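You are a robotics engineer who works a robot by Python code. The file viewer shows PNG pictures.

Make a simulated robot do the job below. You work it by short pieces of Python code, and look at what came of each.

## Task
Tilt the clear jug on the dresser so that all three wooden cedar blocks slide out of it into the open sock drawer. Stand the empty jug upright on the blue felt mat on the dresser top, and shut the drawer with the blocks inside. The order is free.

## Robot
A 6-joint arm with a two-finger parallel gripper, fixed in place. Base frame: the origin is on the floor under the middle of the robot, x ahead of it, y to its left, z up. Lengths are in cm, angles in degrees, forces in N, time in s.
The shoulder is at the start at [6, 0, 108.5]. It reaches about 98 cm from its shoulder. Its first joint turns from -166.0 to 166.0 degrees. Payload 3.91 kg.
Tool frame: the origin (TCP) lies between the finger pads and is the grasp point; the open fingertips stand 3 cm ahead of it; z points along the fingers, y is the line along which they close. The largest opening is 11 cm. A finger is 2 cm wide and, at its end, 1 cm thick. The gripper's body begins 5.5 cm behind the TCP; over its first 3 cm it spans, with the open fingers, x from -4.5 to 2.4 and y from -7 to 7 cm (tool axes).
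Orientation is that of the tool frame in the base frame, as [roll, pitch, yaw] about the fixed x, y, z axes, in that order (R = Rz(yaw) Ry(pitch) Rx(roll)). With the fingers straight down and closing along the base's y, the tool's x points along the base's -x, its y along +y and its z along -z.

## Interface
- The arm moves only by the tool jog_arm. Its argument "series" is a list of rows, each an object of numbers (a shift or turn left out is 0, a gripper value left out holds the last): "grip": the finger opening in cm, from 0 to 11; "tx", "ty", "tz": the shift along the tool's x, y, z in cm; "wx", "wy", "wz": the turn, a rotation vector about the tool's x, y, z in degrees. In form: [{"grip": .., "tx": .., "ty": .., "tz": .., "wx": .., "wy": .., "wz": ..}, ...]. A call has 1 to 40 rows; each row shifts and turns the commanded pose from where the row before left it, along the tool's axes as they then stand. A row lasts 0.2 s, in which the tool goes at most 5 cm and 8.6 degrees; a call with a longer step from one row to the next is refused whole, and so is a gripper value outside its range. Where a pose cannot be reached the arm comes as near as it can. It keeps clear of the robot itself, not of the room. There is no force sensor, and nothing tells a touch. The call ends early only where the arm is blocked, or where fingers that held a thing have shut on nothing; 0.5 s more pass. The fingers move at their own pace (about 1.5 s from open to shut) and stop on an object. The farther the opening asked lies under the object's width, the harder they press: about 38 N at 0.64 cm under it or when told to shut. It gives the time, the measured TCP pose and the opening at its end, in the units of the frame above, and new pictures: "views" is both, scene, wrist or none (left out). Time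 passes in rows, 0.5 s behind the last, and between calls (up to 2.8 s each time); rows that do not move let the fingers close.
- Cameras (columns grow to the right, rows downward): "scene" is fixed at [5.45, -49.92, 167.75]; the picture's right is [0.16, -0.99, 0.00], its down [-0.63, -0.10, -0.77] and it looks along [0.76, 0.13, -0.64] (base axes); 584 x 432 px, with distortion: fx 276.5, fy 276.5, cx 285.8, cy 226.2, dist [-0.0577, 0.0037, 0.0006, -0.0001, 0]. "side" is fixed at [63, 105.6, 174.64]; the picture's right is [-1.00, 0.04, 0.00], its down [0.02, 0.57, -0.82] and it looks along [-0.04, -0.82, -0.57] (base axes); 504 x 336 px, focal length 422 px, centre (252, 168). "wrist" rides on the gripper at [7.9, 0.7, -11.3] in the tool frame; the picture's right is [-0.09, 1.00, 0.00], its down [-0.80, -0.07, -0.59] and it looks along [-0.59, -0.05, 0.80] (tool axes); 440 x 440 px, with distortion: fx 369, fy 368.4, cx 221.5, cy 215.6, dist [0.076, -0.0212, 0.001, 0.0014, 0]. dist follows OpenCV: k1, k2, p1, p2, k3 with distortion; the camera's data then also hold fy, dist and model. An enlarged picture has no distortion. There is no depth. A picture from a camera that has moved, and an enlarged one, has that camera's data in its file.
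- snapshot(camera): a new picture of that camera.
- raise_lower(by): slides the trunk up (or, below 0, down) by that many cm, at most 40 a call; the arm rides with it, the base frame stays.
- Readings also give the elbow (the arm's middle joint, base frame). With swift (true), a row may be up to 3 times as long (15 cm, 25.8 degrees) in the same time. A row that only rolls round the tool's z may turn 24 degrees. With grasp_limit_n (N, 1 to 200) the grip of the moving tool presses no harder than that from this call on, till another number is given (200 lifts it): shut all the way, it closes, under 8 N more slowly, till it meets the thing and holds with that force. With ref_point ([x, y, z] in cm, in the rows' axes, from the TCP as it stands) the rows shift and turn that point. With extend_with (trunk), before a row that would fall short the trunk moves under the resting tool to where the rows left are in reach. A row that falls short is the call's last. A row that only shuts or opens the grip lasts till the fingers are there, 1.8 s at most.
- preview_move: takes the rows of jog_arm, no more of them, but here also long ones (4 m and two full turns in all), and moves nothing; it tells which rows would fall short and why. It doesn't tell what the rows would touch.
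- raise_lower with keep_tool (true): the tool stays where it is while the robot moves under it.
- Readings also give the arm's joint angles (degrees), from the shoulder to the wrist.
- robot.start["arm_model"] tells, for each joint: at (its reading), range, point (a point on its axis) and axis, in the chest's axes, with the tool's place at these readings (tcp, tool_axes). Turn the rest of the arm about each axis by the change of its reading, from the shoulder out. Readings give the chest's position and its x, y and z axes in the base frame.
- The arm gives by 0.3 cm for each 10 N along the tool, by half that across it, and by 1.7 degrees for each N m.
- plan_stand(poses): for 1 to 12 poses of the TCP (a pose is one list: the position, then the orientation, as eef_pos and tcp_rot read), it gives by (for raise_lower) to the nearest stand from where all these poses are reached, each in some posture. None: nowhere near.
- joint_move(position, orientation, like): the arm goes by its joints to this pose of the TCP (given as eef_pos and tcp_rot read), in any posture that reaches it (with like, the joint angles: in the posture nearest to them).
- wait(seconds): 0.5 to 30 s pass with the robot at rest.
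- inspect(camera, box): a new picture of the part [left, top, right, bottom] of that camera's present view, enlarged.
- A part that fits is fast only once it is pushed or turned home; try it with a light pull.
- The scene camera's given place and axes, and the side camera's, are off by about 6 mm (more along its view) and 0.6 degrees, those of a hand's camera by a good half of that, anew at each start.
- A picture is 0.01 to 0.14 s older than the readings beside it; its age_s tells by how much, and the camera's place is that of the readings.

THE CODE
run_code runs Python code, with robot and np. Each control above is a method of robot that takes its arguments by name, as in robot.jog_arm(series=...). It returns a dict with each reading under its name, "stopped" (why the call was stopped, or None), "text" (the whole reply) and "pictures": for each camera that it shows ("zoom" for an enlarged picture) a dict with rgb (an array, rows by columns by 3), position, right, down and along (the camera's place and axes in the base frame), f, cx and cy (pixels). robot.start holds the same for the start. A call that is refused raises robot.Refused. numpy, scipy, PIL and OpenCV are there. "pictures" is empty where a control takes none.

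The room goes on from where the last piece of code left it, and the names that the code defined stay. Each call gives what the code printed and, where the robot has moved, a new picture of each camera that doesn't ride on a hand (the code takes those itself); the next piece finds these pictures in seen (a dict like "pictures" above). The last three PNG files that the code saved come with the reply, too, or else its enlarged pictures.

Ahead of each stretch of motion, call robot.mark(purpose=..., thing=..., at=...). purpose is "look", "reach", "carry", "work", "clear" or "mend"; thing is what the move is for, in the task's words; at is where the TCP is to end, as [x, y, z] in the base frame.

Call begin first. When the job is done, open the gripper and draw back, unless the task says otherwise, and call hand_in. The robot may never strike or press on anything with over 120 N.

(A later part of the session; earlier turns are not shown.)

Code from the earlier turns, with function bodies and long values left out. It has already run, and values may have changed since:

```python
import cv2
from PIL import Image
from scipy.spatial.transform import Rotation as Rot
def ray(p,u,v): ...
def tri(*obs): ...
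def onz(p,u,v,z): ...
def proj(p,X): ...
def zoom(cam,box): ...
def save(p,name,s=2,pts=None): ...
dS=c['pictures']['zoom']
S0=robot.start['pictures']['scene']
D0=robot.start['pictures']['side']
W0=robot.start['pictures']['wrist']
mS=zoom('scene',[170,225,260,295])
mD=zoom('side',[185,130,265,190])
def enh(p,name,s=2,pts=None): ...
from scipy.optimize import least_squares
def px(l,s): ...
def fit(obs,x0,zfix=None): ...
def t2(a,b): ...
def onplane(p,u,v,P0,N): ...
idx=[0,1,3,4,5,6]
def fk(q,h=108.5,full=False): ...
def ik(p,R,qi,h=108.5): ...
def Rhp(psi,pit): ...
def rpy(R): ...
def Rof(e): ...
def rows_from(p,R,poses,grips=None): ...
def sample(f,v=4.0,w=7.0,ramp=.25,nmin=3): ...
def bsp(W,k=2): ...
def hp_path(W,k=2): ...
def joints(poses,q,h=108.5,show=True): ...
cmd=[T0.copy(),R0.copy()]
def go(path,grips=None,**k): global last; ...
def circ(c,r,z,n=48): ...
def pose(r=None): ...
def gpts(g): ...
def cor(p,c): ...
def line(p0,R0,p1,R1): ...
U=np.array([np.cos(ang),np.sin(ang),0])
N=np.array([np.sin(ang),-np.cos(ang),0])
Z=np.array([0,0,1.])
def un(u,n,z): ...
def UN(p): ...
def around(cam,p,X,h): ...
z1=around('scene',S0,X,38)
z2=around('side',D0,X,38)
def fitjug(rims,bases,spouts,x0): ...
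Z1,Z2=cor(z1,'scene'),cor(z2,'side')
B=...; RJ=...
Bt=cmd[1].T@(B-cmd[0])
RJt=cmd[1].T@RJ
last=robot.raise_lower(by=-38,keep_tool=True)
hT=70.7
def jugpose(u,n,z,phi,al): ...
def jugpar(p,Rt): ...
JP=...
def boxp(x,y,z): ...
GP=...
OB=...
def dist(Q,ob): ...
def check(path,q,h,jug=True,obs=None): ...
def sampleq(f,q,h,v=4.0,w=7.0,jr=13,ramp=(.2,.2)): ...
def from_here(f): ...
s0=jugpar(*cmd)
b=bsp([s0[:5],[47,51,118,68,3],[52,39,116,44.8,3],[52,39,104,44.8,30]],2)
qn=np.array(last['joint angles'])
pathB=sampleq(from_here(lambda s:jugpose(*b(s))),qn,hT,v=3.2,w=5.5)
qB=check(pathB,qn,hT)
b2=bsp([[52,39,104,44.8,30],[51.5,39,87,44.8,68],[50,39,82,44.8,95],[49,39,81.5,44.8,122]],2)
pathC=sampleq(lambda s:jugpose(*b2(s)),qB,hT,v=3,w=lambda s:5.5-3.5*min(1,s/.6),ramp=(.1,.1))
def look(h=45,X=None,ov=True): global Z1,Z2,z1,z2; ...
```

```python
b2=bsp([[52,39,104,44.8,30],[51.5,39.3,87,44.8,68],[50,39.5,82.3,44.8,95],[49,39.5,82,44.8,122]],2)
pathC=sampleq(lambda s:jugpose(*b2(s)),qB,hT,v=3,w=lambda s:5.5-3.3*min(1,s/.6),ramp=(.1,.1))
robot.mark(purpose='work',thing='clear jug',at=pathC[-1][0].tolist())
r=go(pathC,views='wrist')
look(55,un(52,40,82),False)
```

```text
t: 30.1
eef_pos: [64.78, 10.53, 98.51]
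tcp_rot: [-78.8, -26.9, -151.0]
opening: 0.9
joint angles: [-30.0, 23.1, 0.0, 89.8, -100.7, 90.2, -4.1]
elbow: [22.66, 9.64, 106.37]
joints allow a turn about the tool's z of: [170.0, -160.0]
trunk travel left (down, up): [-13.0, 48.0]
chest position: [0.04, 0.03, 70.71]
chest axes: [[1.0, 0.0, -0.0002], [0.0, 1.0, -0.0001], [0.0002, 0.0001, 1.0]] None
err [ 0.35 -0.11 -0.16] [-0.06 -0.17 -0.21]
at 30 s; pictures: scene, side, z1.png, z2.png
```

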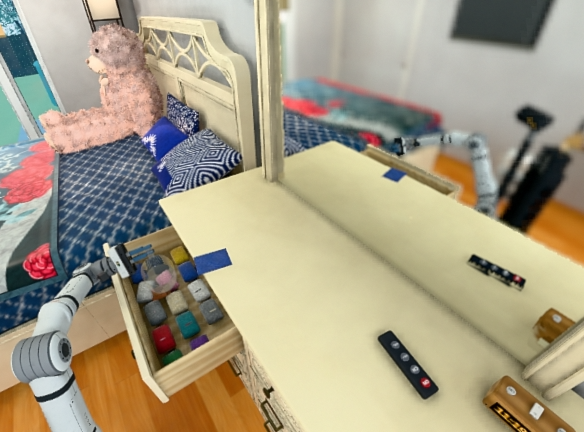

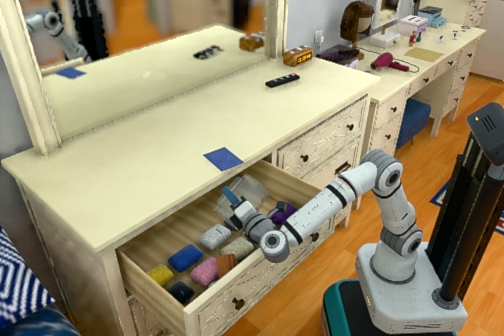

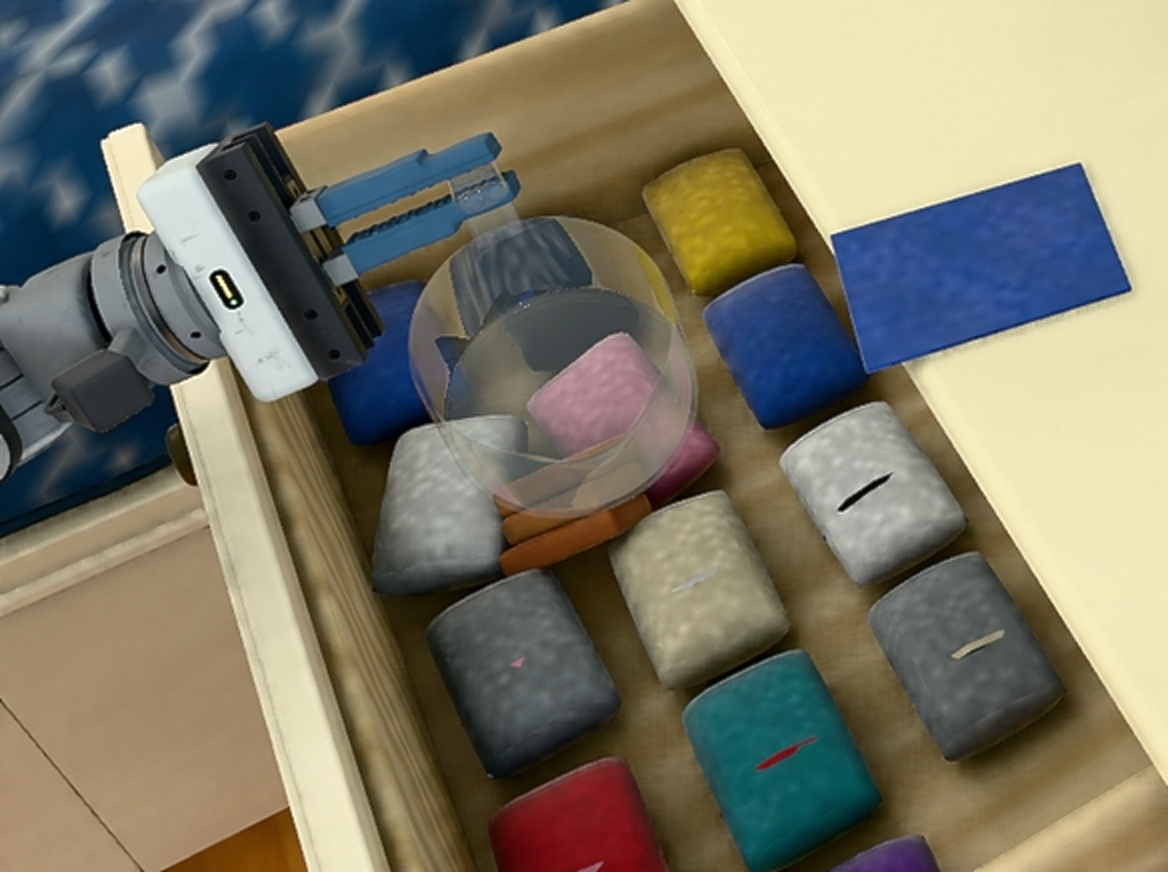

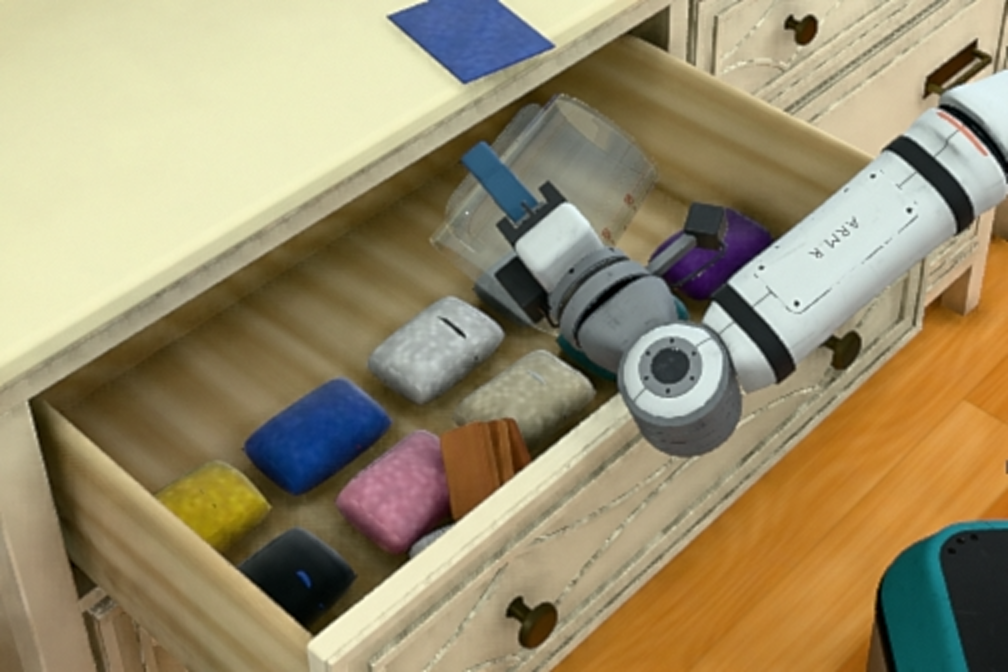

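```python
MS,MD=cor(mS,'scene'),cor(mD,'side')
mc=[tri((MS,162,201),(MD,233,231)),tri((MS,362,143),(MD,127,140)),tri((MS,402,242),(MD,249,94)),tri((MS,190,308),(MD,359,180))]
for m in mc:print(m)
MC=np.mean([m[0] for m in mc],0);print(MC,UN(MC))
for q in [(60,40),(140,160),(250,335),(300,415)]:print('edge',UN(onz(MS,*q,MC[2]-.3)))
for q in [(100,320),(200,255),(400,150),(480,108)]:print('edge',UN(onz(MD,*q,MC[2]-.3)))
tgt=MC+0.5*np.array([.556,-.831,0])
phi=56
L=tgt+Rot.from_euler('z',phi,degrees=True).apply([7.1,0,14.35]);Lu=UN(L)
b3=bsp([[49,39.5,82,44.8,122],[50,39.5,88,44.8,82],[49,39.5,112,46,25],[46.5,46,117.5,52,0],[Lu[0],Lu[1],116,phi,0],[Lu[0],Lu[1],Lu[2]+2.0,phi,0]],2)
qn=np.array(last['joint angles'])
pathD=sampleq(from_here(lambda s:jugpose(*b3(s))),qn,hT,v=2.6,w=7.5,ramp=(.12,.2))
check(pathD,qn,hT)
print(len(pathD),robot.preview_move(series=rows_from(cmd[0],cmd[1],pathD))['text'])
save(last['pictures']['wrist'],'w.png',2)
```

```text
(array([67.98, -6.38, 95.24]), [0.08505182414513096, 0.08505182414512544])
(array([ 74.59, -16.33,  95.2 ]), [0.052072312039077306, 0.05207231203905373])
(array([ 67.18, -21.21,  95.28]), [0.06949506276136118, 0.06949506276136468])
(array([ 60.55, -11.25,  95.31]), [0.11210320098744903, 0.11210320098743065])
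[ 67.58 -13.79  95.26] [38.23 57.4  95.26]
edge [61.79 52.49 94.96]
edge [48.13 52.73 94.96]
edge [31.78 52.73 94.96]
edge [25.35 52.72 94.96]
edge [54.35 51.89 94.96]
edge [46.41 52.29 94.96]
edge [30.62 51.27 94.96]
edge [23.7  50.83 94.96]
[  49.    39.5   82.2 -135.2   59.2] [ -30.   22.   91. -100.   90.   -3.] 0.0 jug:top 6.8 hand:front 3.0 arm:front 3.8
[  49.1   39.5   82.7 -135.2   62.5] [ -30.   21.   91. -100.   90.   -1.] 0.0 jug:top 6.8 hand:front 3.6 arm:front 4.5
[  49.2   39.5   83.6 -135.2   68.1] [-30.  19.  92. -98.  90.   3.] 0.0 jug:top 6.6 hand:front 4.9 arm:front 5.8
[  49.4   39.5   85.  -135.2   75.3] [-29.  16.  93. -97.  89.   9.] 0.0 jug:top 6.4 hand:front 6.7 arm:front 7.5
[  49.5   39.5   86.5 -135.1   82.5] [-28.  13.  94. -95.  89.  14.] 0.0 jug:top 6.4 hand:front 8.3 arm:front 9.2
[  49.6   39.5   88.1 -135.1   89.8] [-28.  10.  96. -94.  88.  19.] 0.0 jug:top 6.4 hand:front 9.9 arm:front 10.8
[49.6 39.5 90.  45.  83. ] [-27.   7.  97. -92.  87.  24.] 0.0 jug:top 6.5 hand:front 11.5 arm:front 12.4
[49.7 39.5 92.1 45.  75.8] [-26.   4.  97. -90.  86.  29.] 0.0 jug:top 6.7 hand:front 12.9 arm:front 14.0
[49.7 39.5 94.3 45.1 68.6] [-26.   1.  98. -88.  84.  34.] 0.0 jug:top 7.0 hand:front 13.3 arm:front 15.3
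[49.6 39.5 96.9 45.3 61.3] [-25.  -1.  98. -87.  83.  38.] 0.0 jug:top 7.2 hand:front 13.8 arm:front 15.9
[49.5 39.5 99.7 45.4 54.1] [-24.  -4.  98. -85.  81.  42.] 0.0 jug:top 7.2 hand:front 14.5 arm:front 16.4
[ 49.4  39.5 102.7  45.6  46.9] [-23.  -6.  97. -83.  79.  46.] 0.0 jug:top 7.3 hand:front 15.4 arm:front 16.9
[ 49.2  39.7 105.6  45.9  39.7] [-21.  -7.  97. -81.  77.  50.] 0.0 jug:top 7.4 hand:front 16.1 arm:front 16.9
[ 49.   40.1 108.4  46.3  32.5] [-19.  -9.  96. -79.  74.  54.] 0.0 jug:top 7.4 hand:front 16.7 arm:front 16.9
[ 48.6  40.6 111.   47.   25.3] [-17. -10.  96. -76.  70.  59.] 0.0 jug:top 7.5 hand:front 17.2 arm:front 16.9
[ 48.2  41.6 113.3  47.9  18.1] [-14. -11.  96. -74.  65.  63.] 0.0 jug:top 7.4 hand:top 17.5 arm:front 16.9
[ 47.6  43.1 115.1  49.4  11. ] [-10. -11.  96. -71.  59.  67.] 0.0 jug:top 6.9 hand:top 16.5 arm:front 16.9
[ 47.   45.1 116.2  50.9   5.5] [ -5. -11.  96. -68.  51.  70.] 0.0 jug:top 6.7 hand:top 15.4 arm:front 16.9
[ 46.5  47.3 116.8  52.2   2.1] [ -1.  -9.  96. -66.  45.  71.] 0.0 jug:top 6.7 hand:top 14.6 arm:front 16.9
[ 46.1  49.4 116.9  53.2   0.4] [  3.  -8.  94. -64.  40.  70.] 0.0 jug:top 6.7 hand:top 14.1 arm:front 16.9
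[ 45.7  51.6 116.7  54.1   0. ] [  7.  -6.  93. -62.  36.  68.] 0.0 jug:top 6.4 hand:top 13.7 arm:front 16.9
[ 45.5  53.8 116.   55.    0. ] [ 10.  -3.  92. -60.  32.  66.] 0.0 jug:top 5.8 hand:top 12.2 arm:front 16.3
[ 45.3  55.3 114.9  55.6   0. ] [ 11.  -2.  92. -60.  29.  67.] 0.0 jug:top 4.7 hand:top 10.1 arm:front 15.8
[ 45.1  56.2 113.6  55.9   0. ] [ 12.  -1.  93. -62.  27.  69.] 0.0 jug:top 3.4 hand:top 8.6 arm:front 15.5
[ 45.1  56.5 112.5  56.    0. ] [ 13.  -1.  94. -65.  26.  72.] 0.0 jug:top 2.3 hand:top 7.7 arm:top 15.2
[ 45.1  56.5 111.8  56.    0. ] [ 13.  -1.  95. -67.  26.  74.] 0.0 jug:top 1.6 hand:top 7.3 arm:top 14.6
[ 45.1  56.5 111.6  56.    0. ] [ 13.  -1.  96. -67.  25.  75.] 0.0 jug:top 1.4 hand:top 7.2 arm:top 14.4
27 every row is in reach
at 30 s; pictures: scene, side, w.png
```

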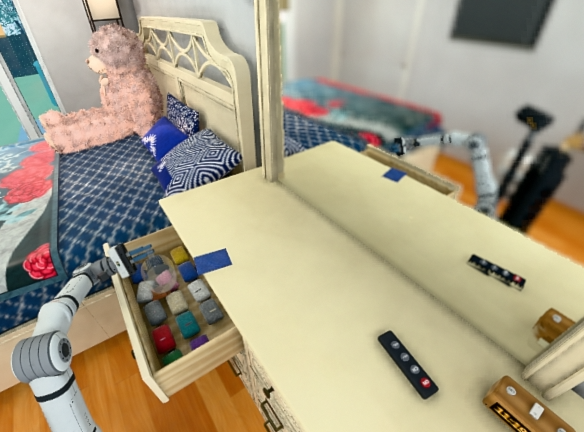

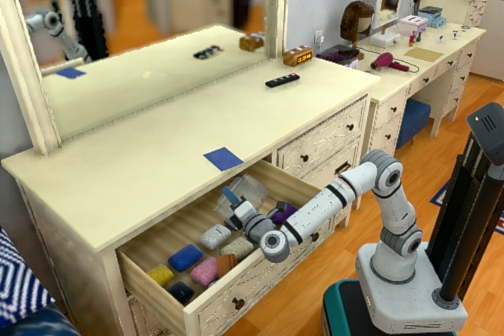

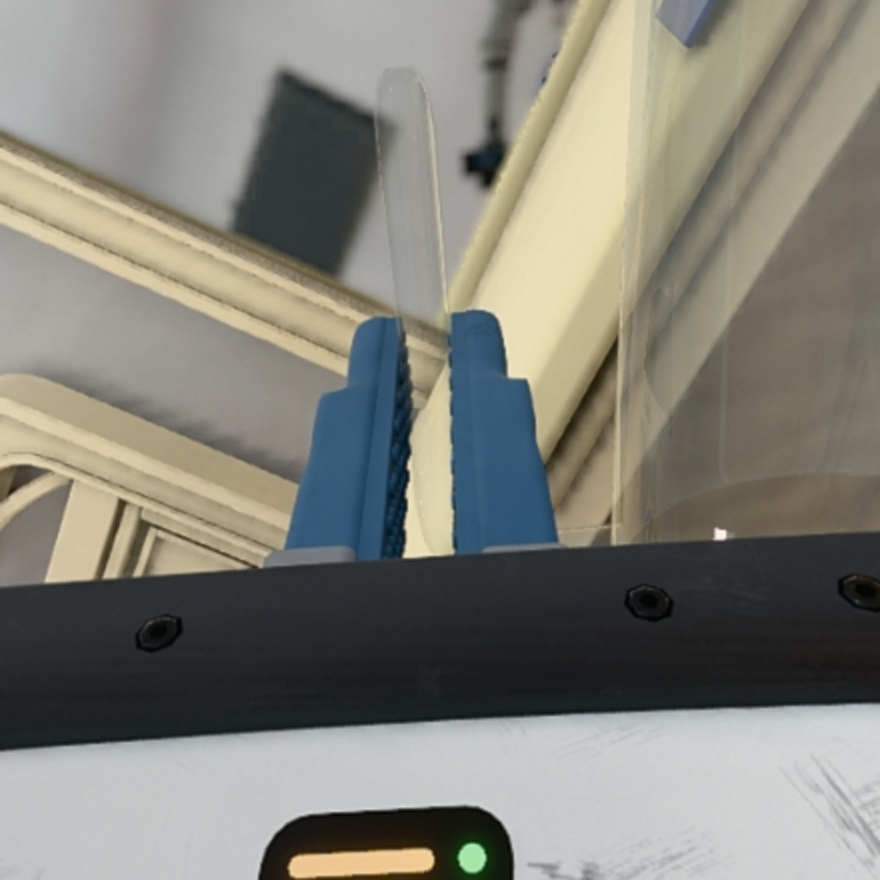

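```python
phi=47
L=tgt+Rot.from_euler('z',phi,degrees=True).apply([7.1,0,14.35]);Lu=UN(L)
b3=bsp([[49,39.5,82,44.8,122],[50,39.5,88,44.8,82],[49,39.5,111,45,25],[46.5,46,116,46,0],[Lu[0],Lu[1],115.5,phi,0],[Lu[0],Lu[1],Lu[2]+2.0,phi,0]],2)
pathD=sampleq(from_here(lambda s:jugpose(*b3(s))),qn,hT,v=2.6,w=7.5,ramp=(.12,.2))
pv=robot.preview_move(series=rows_from(cmd[0],cmd[1],pathD))['text'];print(pv)
if 'every row' in pv:
    robot.mark(purpose='carry',thing='clear jug',at=pathD[-1][0].tolist())
    r=go(pathD,views='wrist')
    look(36,tgt+[0,0,8])
    k1=zoom('scene',[115,235,215,335]);save(k1,'k1.png',2)
```

```text
every row is in reach
t: 35.8
eef_pos: [60.37, -19.86, 106.28]
tcp_rot: [168.1, 75.8, 121.2]
opening: 0.9
joint angles: [7.7, 0.1, 0.0, 94.7, -74.0, 39.2, 83.5]
elbow: [9.81, -0.48, 110.42]
joints allow a turn about the tool's z of: [90.0, -250.0]
trunk travel left (down, up): [-13.0, 48.0]
chest position: [0.03, 0.02, 70.71]
chest axes: [[1.0, 0.0, -0.0002], [0.0, 1.0, 0.0], [0.0002, 0.0, 1.0]] None
err [ 0.05  0.   -0.07] [-0.28  0.12 -0.5 ]
at 36 s; pictures: scene, side, z1.png, z2.png, k1.png
```

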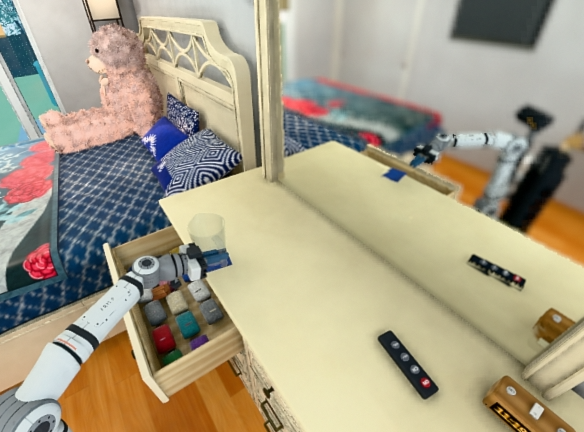

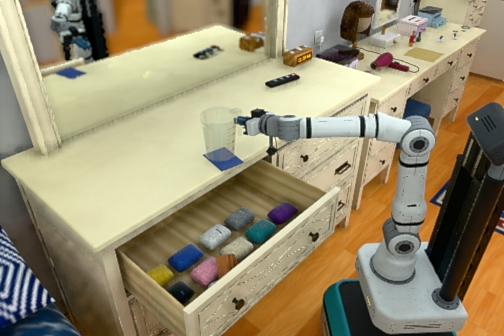

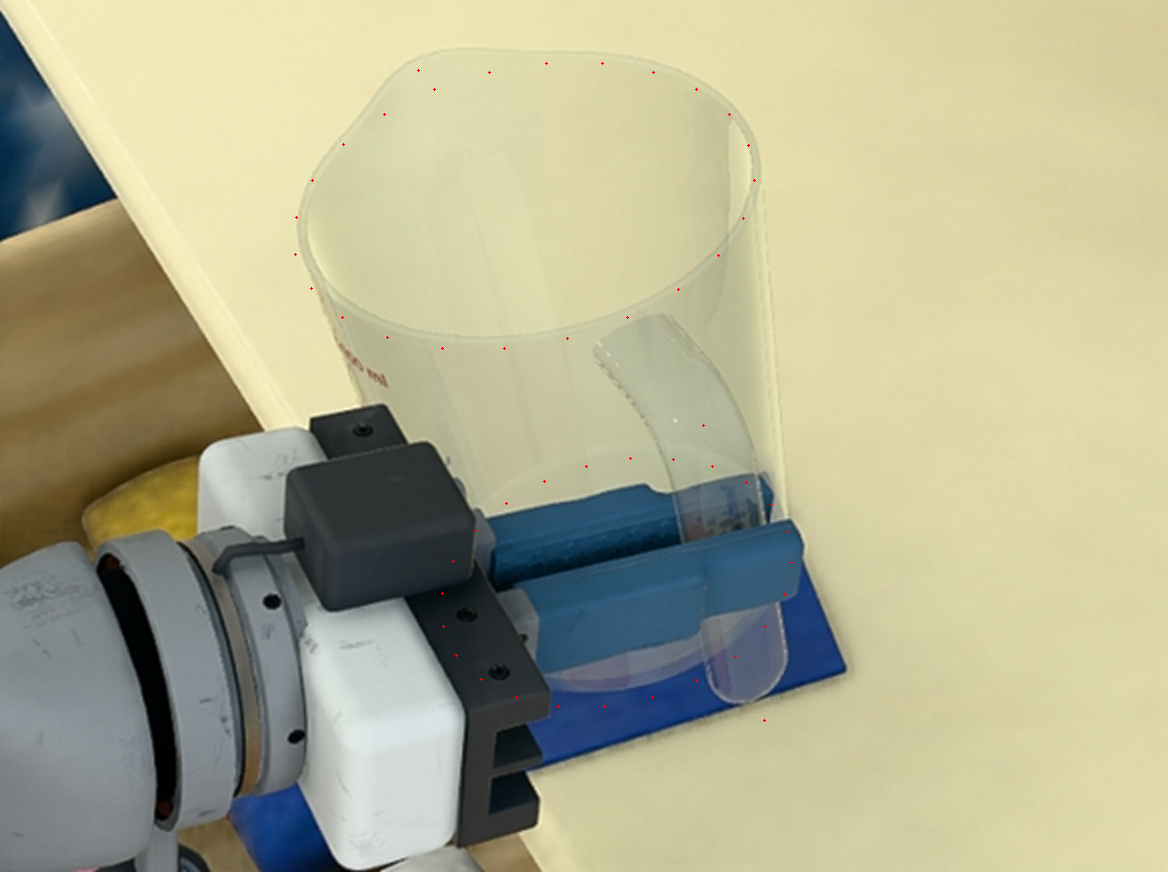

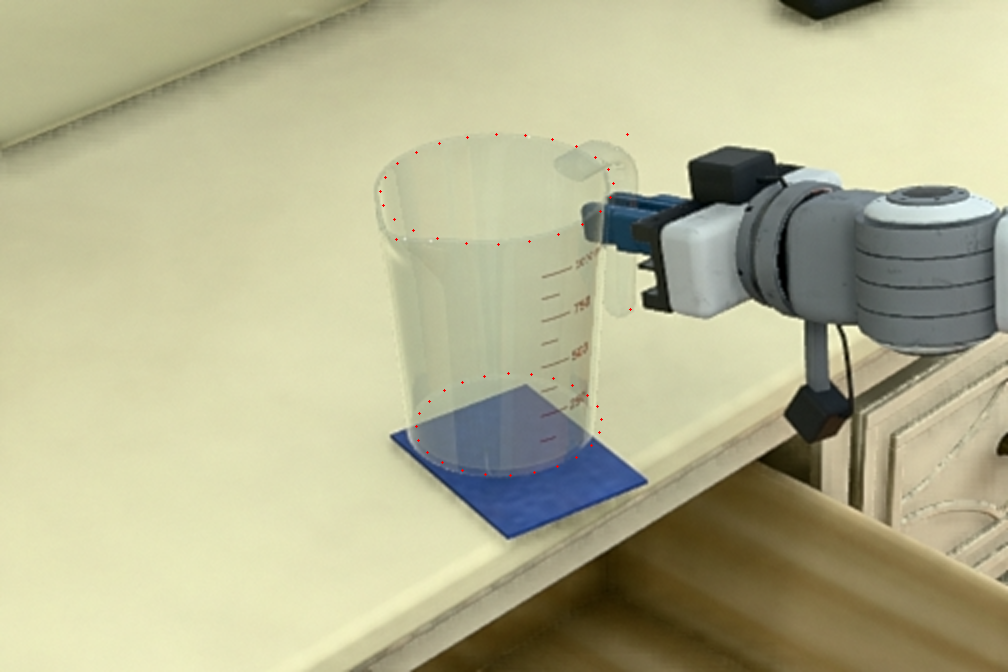

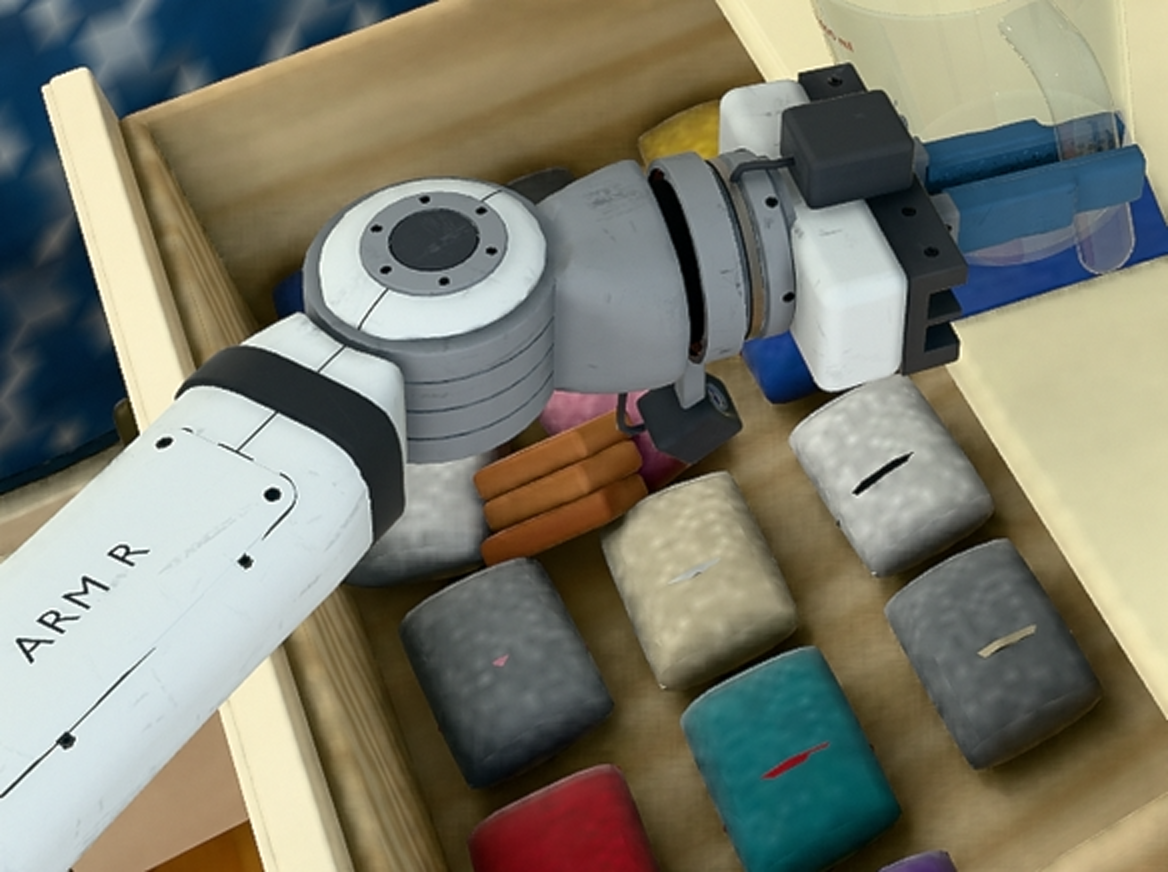

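```python
B,RJ=fitjug([(Z1,px([(600,52),(680,68),(740,112),(762,170),(735,232),(670,290),(580,327),(480,339),(390,327),(325,288),(298,225),(315,172)],2)),(Z2,px([(374,195),(390,164),(440,139),(495,131),(560,139),(611,183),(590,216),(540,238),(490,245)],2))],
 [(Z1,px([(560,690),(610,692),(660,680),(700,664),(770,610)],2)),(Z2,px([(408,435),(425,458),(460,473),(500,477),(550,468),(585,446),(596,420)],2))],[(Z1,(422/2,55/2)),(Z2,(396/2,241/2))],[68,-14,97,0,0,.82])
print(tgt,MC)
```

```text
fit [ 68.39 -14.28  97.22] [-0.3  -0.57 47.32] 0.3290946130158181
[ 67.85 -14.21  95.26] [ 67.58 -13.79  95.26]
at 36 s; pictures: none, as the robot has not moved
```

```python
pe=cmd[0]+[-.35,.08,-2.1]
robot.mark(purpose='carry',thing='clear jug',at=pe.tolist())
r=go(sample(line(cmd[0].copy(),cmd[1].copy(),pe,cmd[1].copy()),v=.55),views='wrist')
save(last['pictures']['wrist'],'w.png',2)
look(36,tgt+[0,0,8],False)
M=np.array(circ(tgt+[.15,0,0],5.03,MC[2],36))
save(Z1,'z1.png',2,M);Z2=cor(around('side',D0,tgt+[0,0,7],36),'side');save(Z2,'z2.png',2,M)
```

```text
t: 37.2
eef_pos: [60.0, -19.85, 104.59]
tcp_rot: [165.4, 76.2, 118.5]
opening: 0.9
joint angles: [7.6, -0.5, 0.0, 98.4, -78.4, 38.6, 89.5]
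elbow: [9.58, -0.38, 110.61]
joints allow a turn about the tool's z of: [80.0, -260.0]
trunk travel left (down, up): [-13.0, 48.0]
chest position: [0.01, 0.01, 70.72]
chest axes: [[1.0, 0.0, 0.0002], [0.0, 1.0, 0.0001], [-0.0002, -0.0001, 1.0]] None
err [ 0.03 -0.07  0.34] [-0.3  -0.64 -0.59]
at 37 s; pictures: scene, side, w.png, z1.png, z2.png
```

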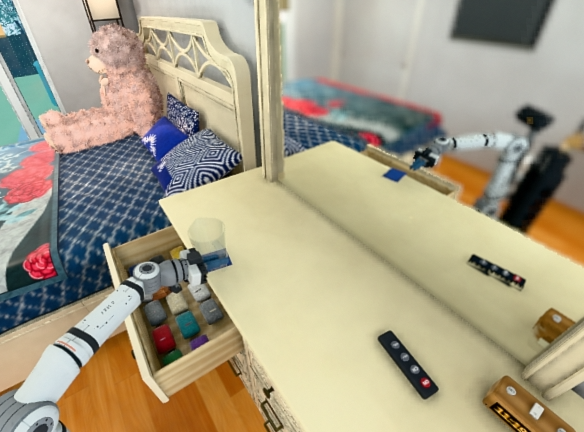

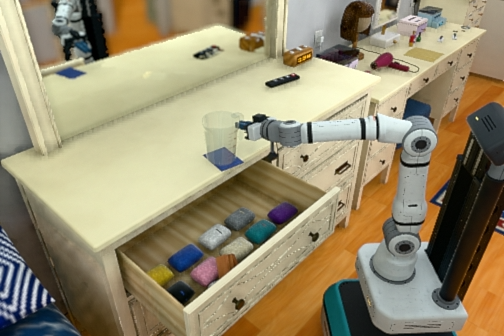

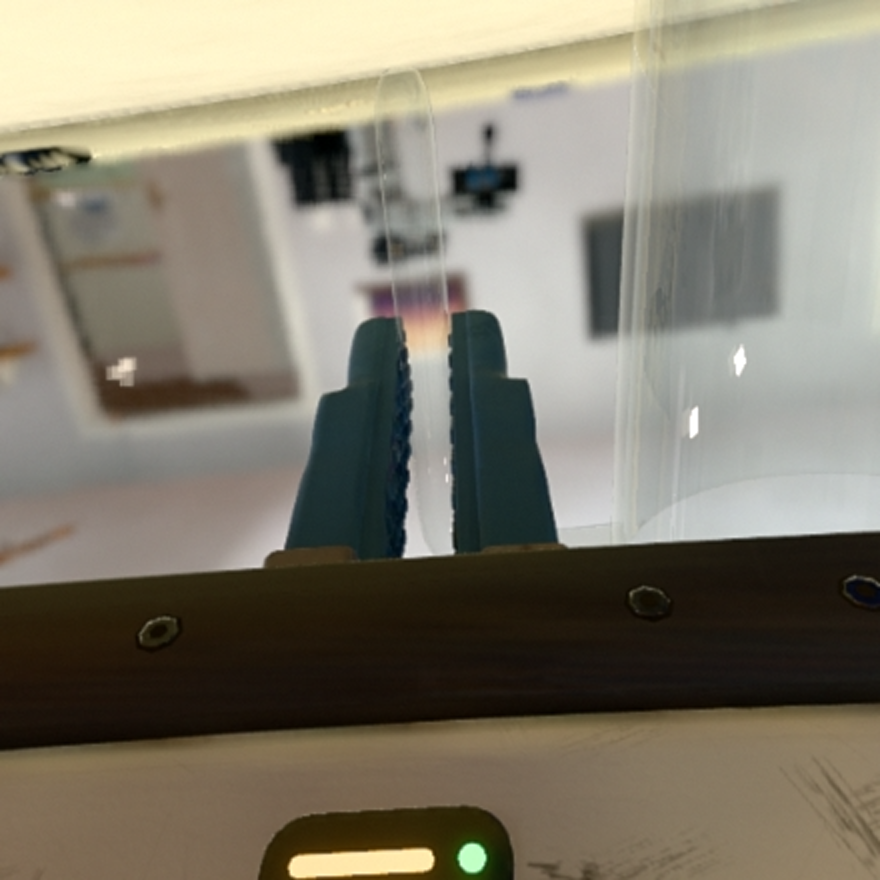

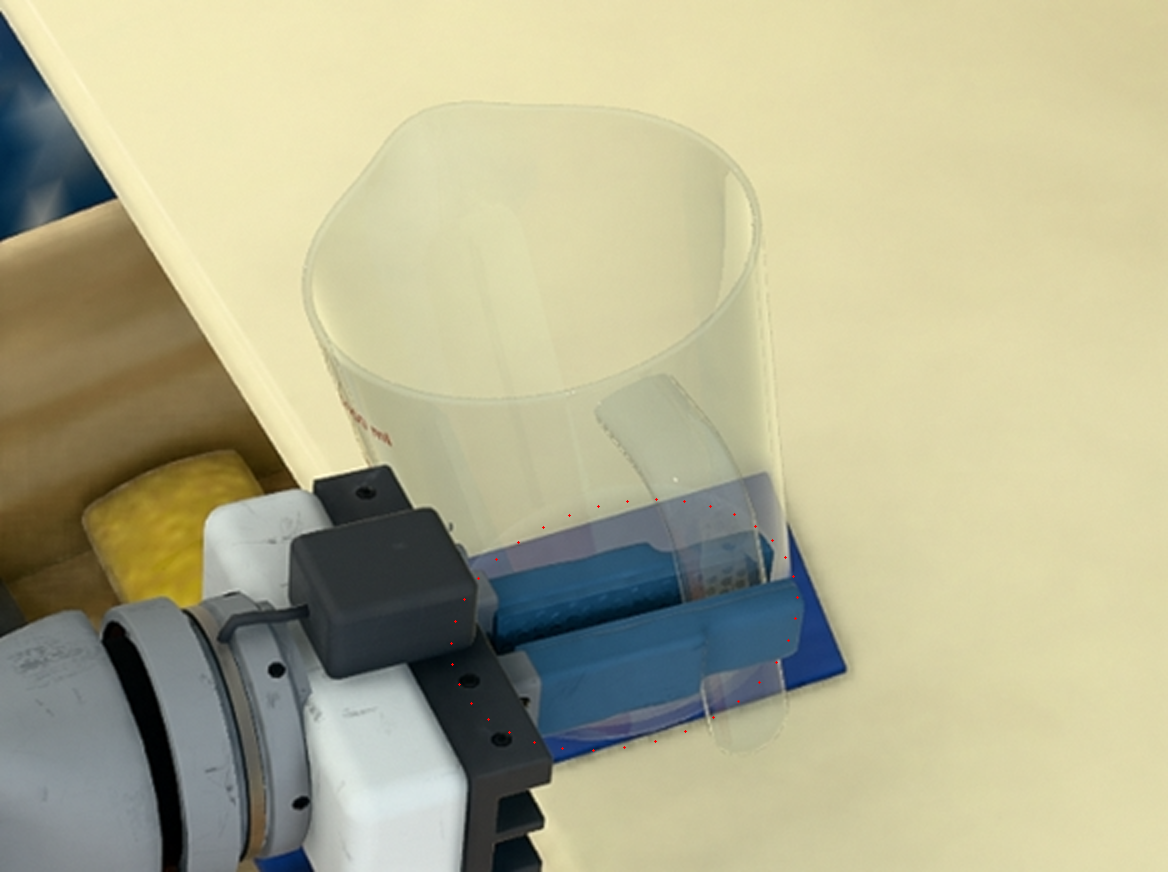

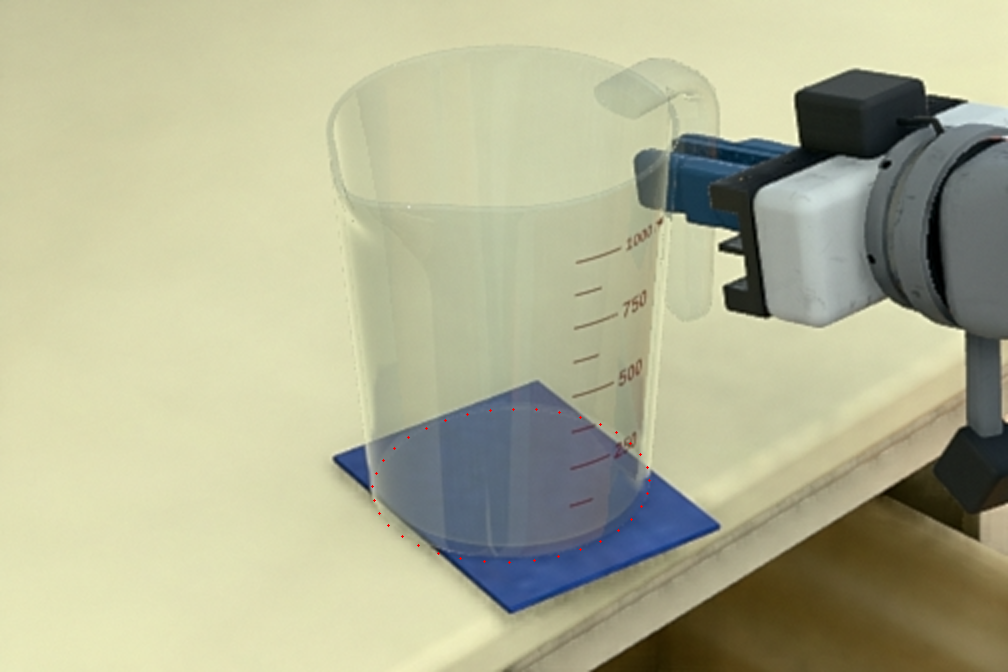

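```python
zt=cmd[1][:,2];psi0=np.degrees(np.arctan2(zt[1],zt[0]));pit0=np.degrees(np.arcsin(-zt[2]));print(psi0,pit0)
pE=un(36,22,103)
f=hp_path([[*cmd[0],psi0,pit0],[*(cmd[0]-7*zt),psi0,pit0],[*(cmd[0]-18*zt),psi0,pit0+2],[*pE,-45,30]],2)
qn=np.array(last['joint angles'])
pathE=sampleq(from_here(f),qn,hT,v=3.5,w=6,ramp=(.35,.2))
check(pathE,qn,hT,False)
pv=robot.preview_move(series=rows_from(cmd[0],cmd[1],pathE))['text'];print(pv)
if 'every row' in pv:
    robot.mark(purpose='clear',thing='clear jug',at=pE.tolist())
    last=robot.jog_arm(series=[{'grip':2.8}]);print(last['opening'],last['eef_pos'])
    if last['opening']>2.4:
        r=go(pathE,views='wrist')
k1=zoom('scene',[115,235,215,335]);save(k1,'k1.png',2)
k2=zoom('side',[150,215,270,305]);save(k2,'k2.png',2)
Z2=cor(around('side',D0,tgt+[0,0,7],36),'side');save(Z2,'z2.png',2,M)
```

```text
-45.96302985445689 14.007063664314083
[ 28.6  56.  104.3] [  7.  -1.  99. -78.  38.  88.] 0.0 hand:top 6.6 arm:top 14.6
[ 28.6  55.  104.6] [  7.  -2. 100. -77.  39.  88.] 0.0 hand:top 6.9 arm:top 15.5
[ 28.7  53.5 105. ] [  5.  -4. 101. -77.  41.  87.] 0.0 hand:top 7.3 arm:front 16.4
[ 28.7  51.3 105.5] [  3.  -6. 102. -76.  43.  86.] 0.0 hand:top 7.8 arm:front 16.8
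[ 28.7  48.5 106.2] [ -0.  -9. 104. -75.  46.  84.] 0.0 hand:top 8.6 arm:front 16.9
[ 28.8  45.3 107. ] [ -4. -12. 105. -74.  51.  82.] 0.0 hand:top 10.1 arm:front 16.9
[ 29.   42.  107.5] [ -9. -14. 106. -72.  56.  81.] 0.0 hand:top 12.2 arm:front 16.9
[ 29.8  38.8 107.3] [-15. -16. 107. -71.  62.  81.] 0.0 hand:front 13.1 arm:front 16.9
[ 30.7  35.6 106.8] [-21. -17. 107. -69.  68.  82.] 0.0 hand:front 13.2 arm:front 16.9
[ 31.8  32.5 106.1] [-26. -17. 107. -67.  73.  83.] 0.0 hand:front 13.9 arm:front 16.9
[ 33.   29.4 105.3] [-32. -16. 107. -66.  78.  85.] 0.0 hand:front 15.3 arm:front 16.9
[ 34.2  26.4 104.4] [-37. -15. 106. -64.  83.  88.] 0.0 hand:front 14.6 arm:front 16.9
[ 35.2  24.  103.6] [-42. -14. 105. -62.  87.  90.] 0.0 hand:front 13.5 arm:front 16.9
[ 35.8  22.5 103.2] [-44. -13. 105. -60.  88.  91.] 0.0 hand:front 13.0 arm:front 16.8
[ 36.  22. 103.] [-45. -13. 105. -60.  89.  91.] 0.0 hand:front 12.8 arm:front 16.8
every row is in reach
2.83 [60.03, -19.71, 104.29]
t: 41.5
eef_pos: [41.3, 9.71, 102.76]
tcp_rot: [-179.6, 60.3, 134.9]
opening: 2.83
joint angles: [-44.7, -12.7, 0.0, 104.7, -60.3, 89.2, 91.6]
elbow: [2.22, -3.69, 110.44]
joints allow a turn about the tool's z of: [80.0, -260.0]
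trunk travel left (down, up): [-13.0, 48.0]
chest position: [0.02, 0.02, 70.71]
chest axes: [[1.0, 0.0, 0.0], [0.0, 1.0, 0.0], [0.0, 0.0, 1.0]] None
err [ 0.25 -0.05 -0.24] [-0.35 -0.07 -0.45]
at 41 s; pictures: scene, side, k1.png, k2.png, z2.png
```

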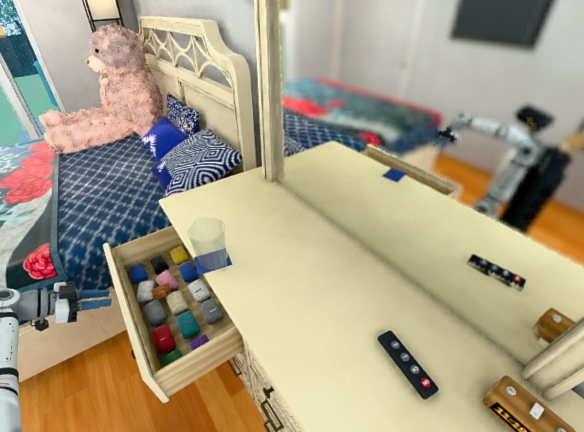

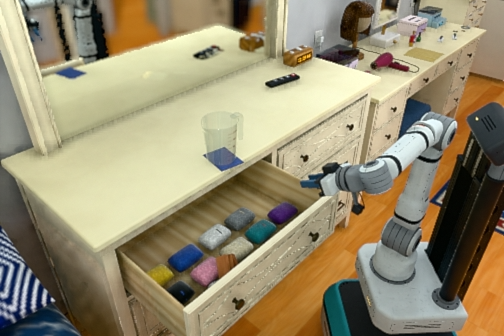

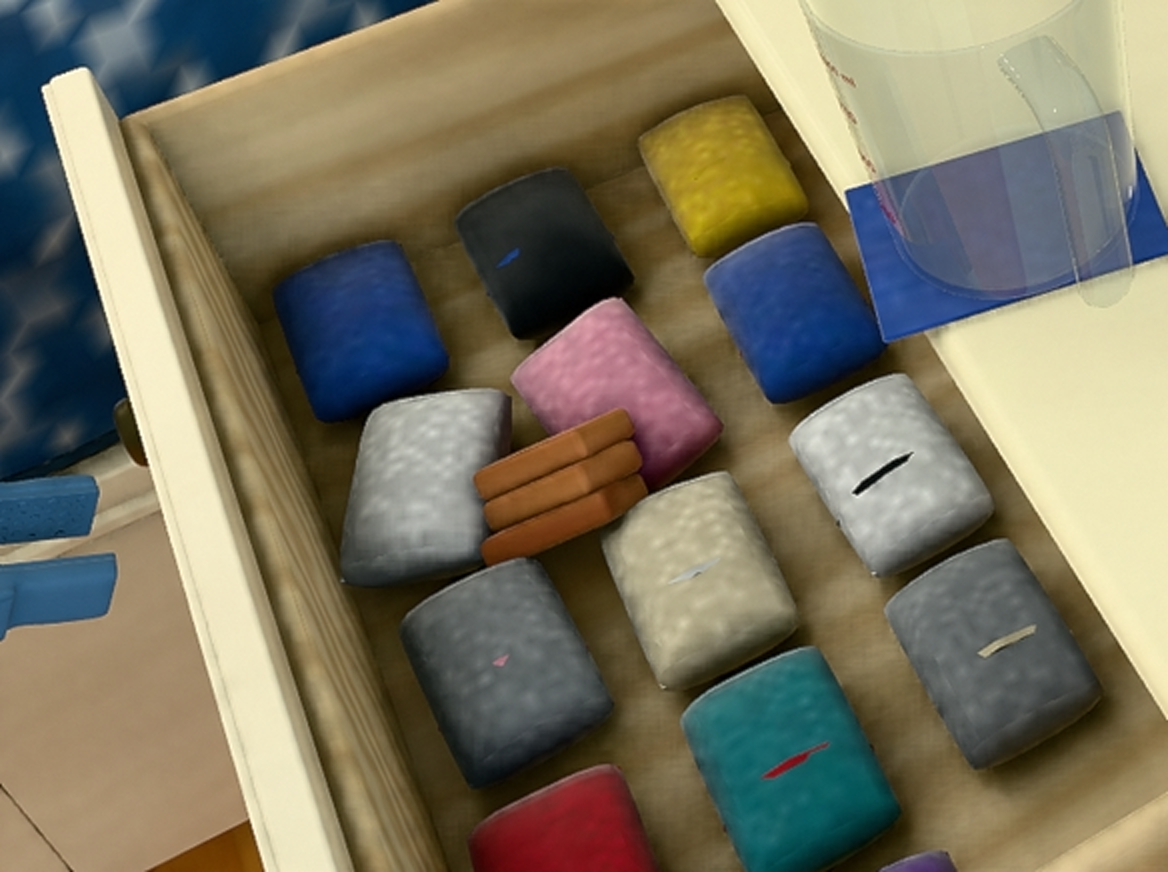

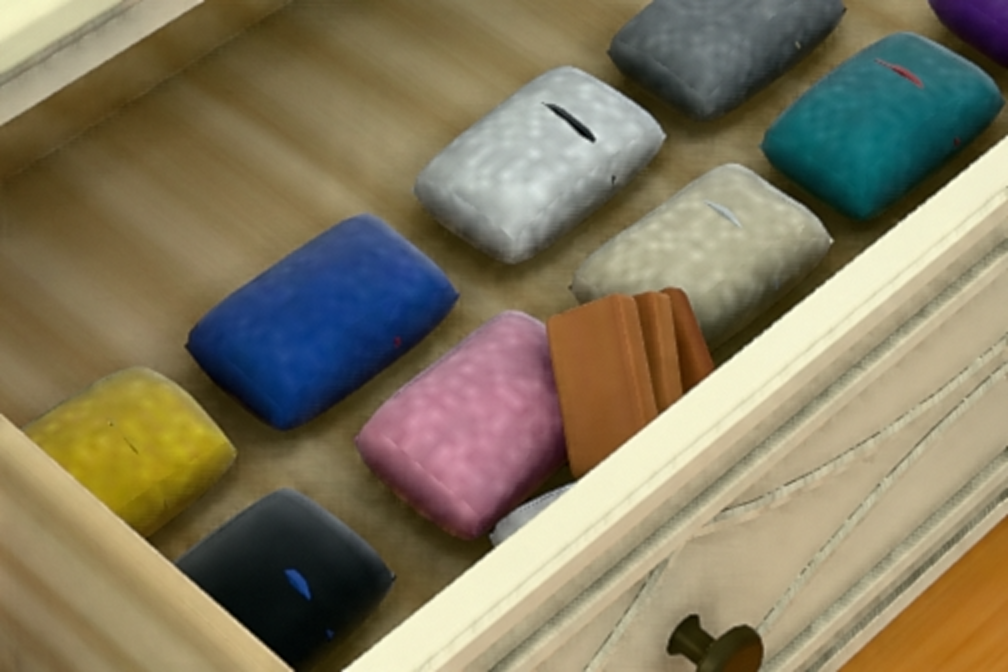

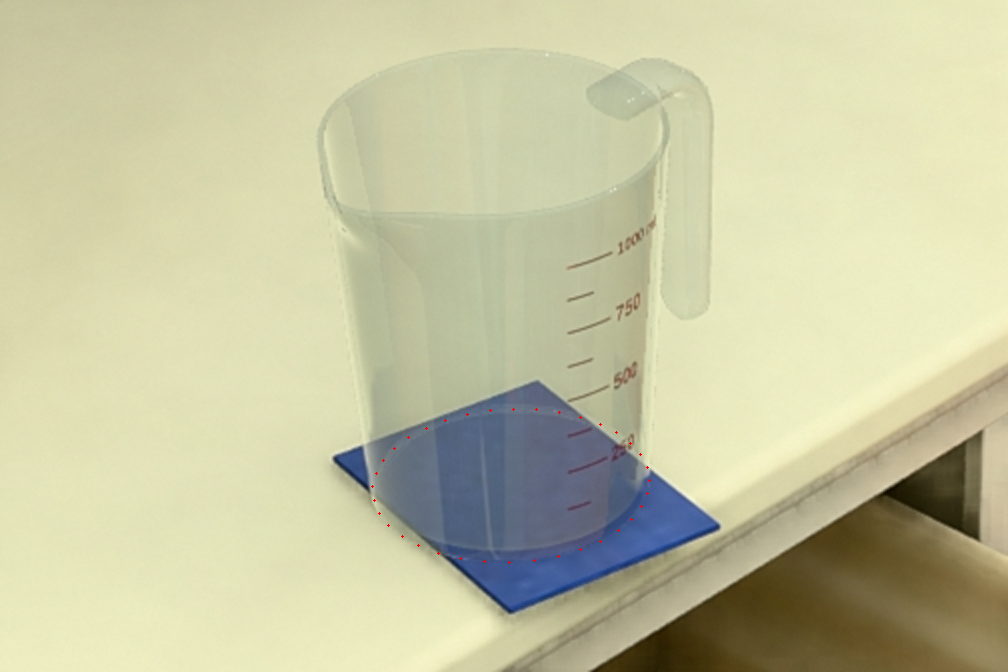

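```python
def rect(p,z,u=(40,80),n=(24,56),s=22):
    uu,nn=np.meshgrid(np.arange(u[1],u[0],-1/s),np.arange(n[0],n[1],1/s),indexing='ij')
    X=uu[...,None]*U+nn[...,None]*N+z*Z
    q=proj(p,X.reshape(-1,3)).reshape(*uu.shape,2).astype(np.float32)
    im=cv2.remap(np.ascontiguousarray(p['rgb']),q[...,0],q[...,1],cv2.INTER_CUBIC)
    for a in range(u[0],u[1],5):
        for b_ in range(25,n[1],5):cv2.circle(im,(int((b_-n[0])*s),int((u[1]-a)*s)),2,(0,255,0),-1)
    return im
Image.fromarray(np.hstack([rect(dS,72),rect(k1,72)])).save('r.png')
Image.fromarray(np.hstack([rect(W0,72),rect(k2,72)])).save('r2.png')
k3=zoom('scene',[128,265,184,315]);save(k3,'k3.png',2)
```

```text
at 41 s; pictures: r.png, r2.png, k3.png
```

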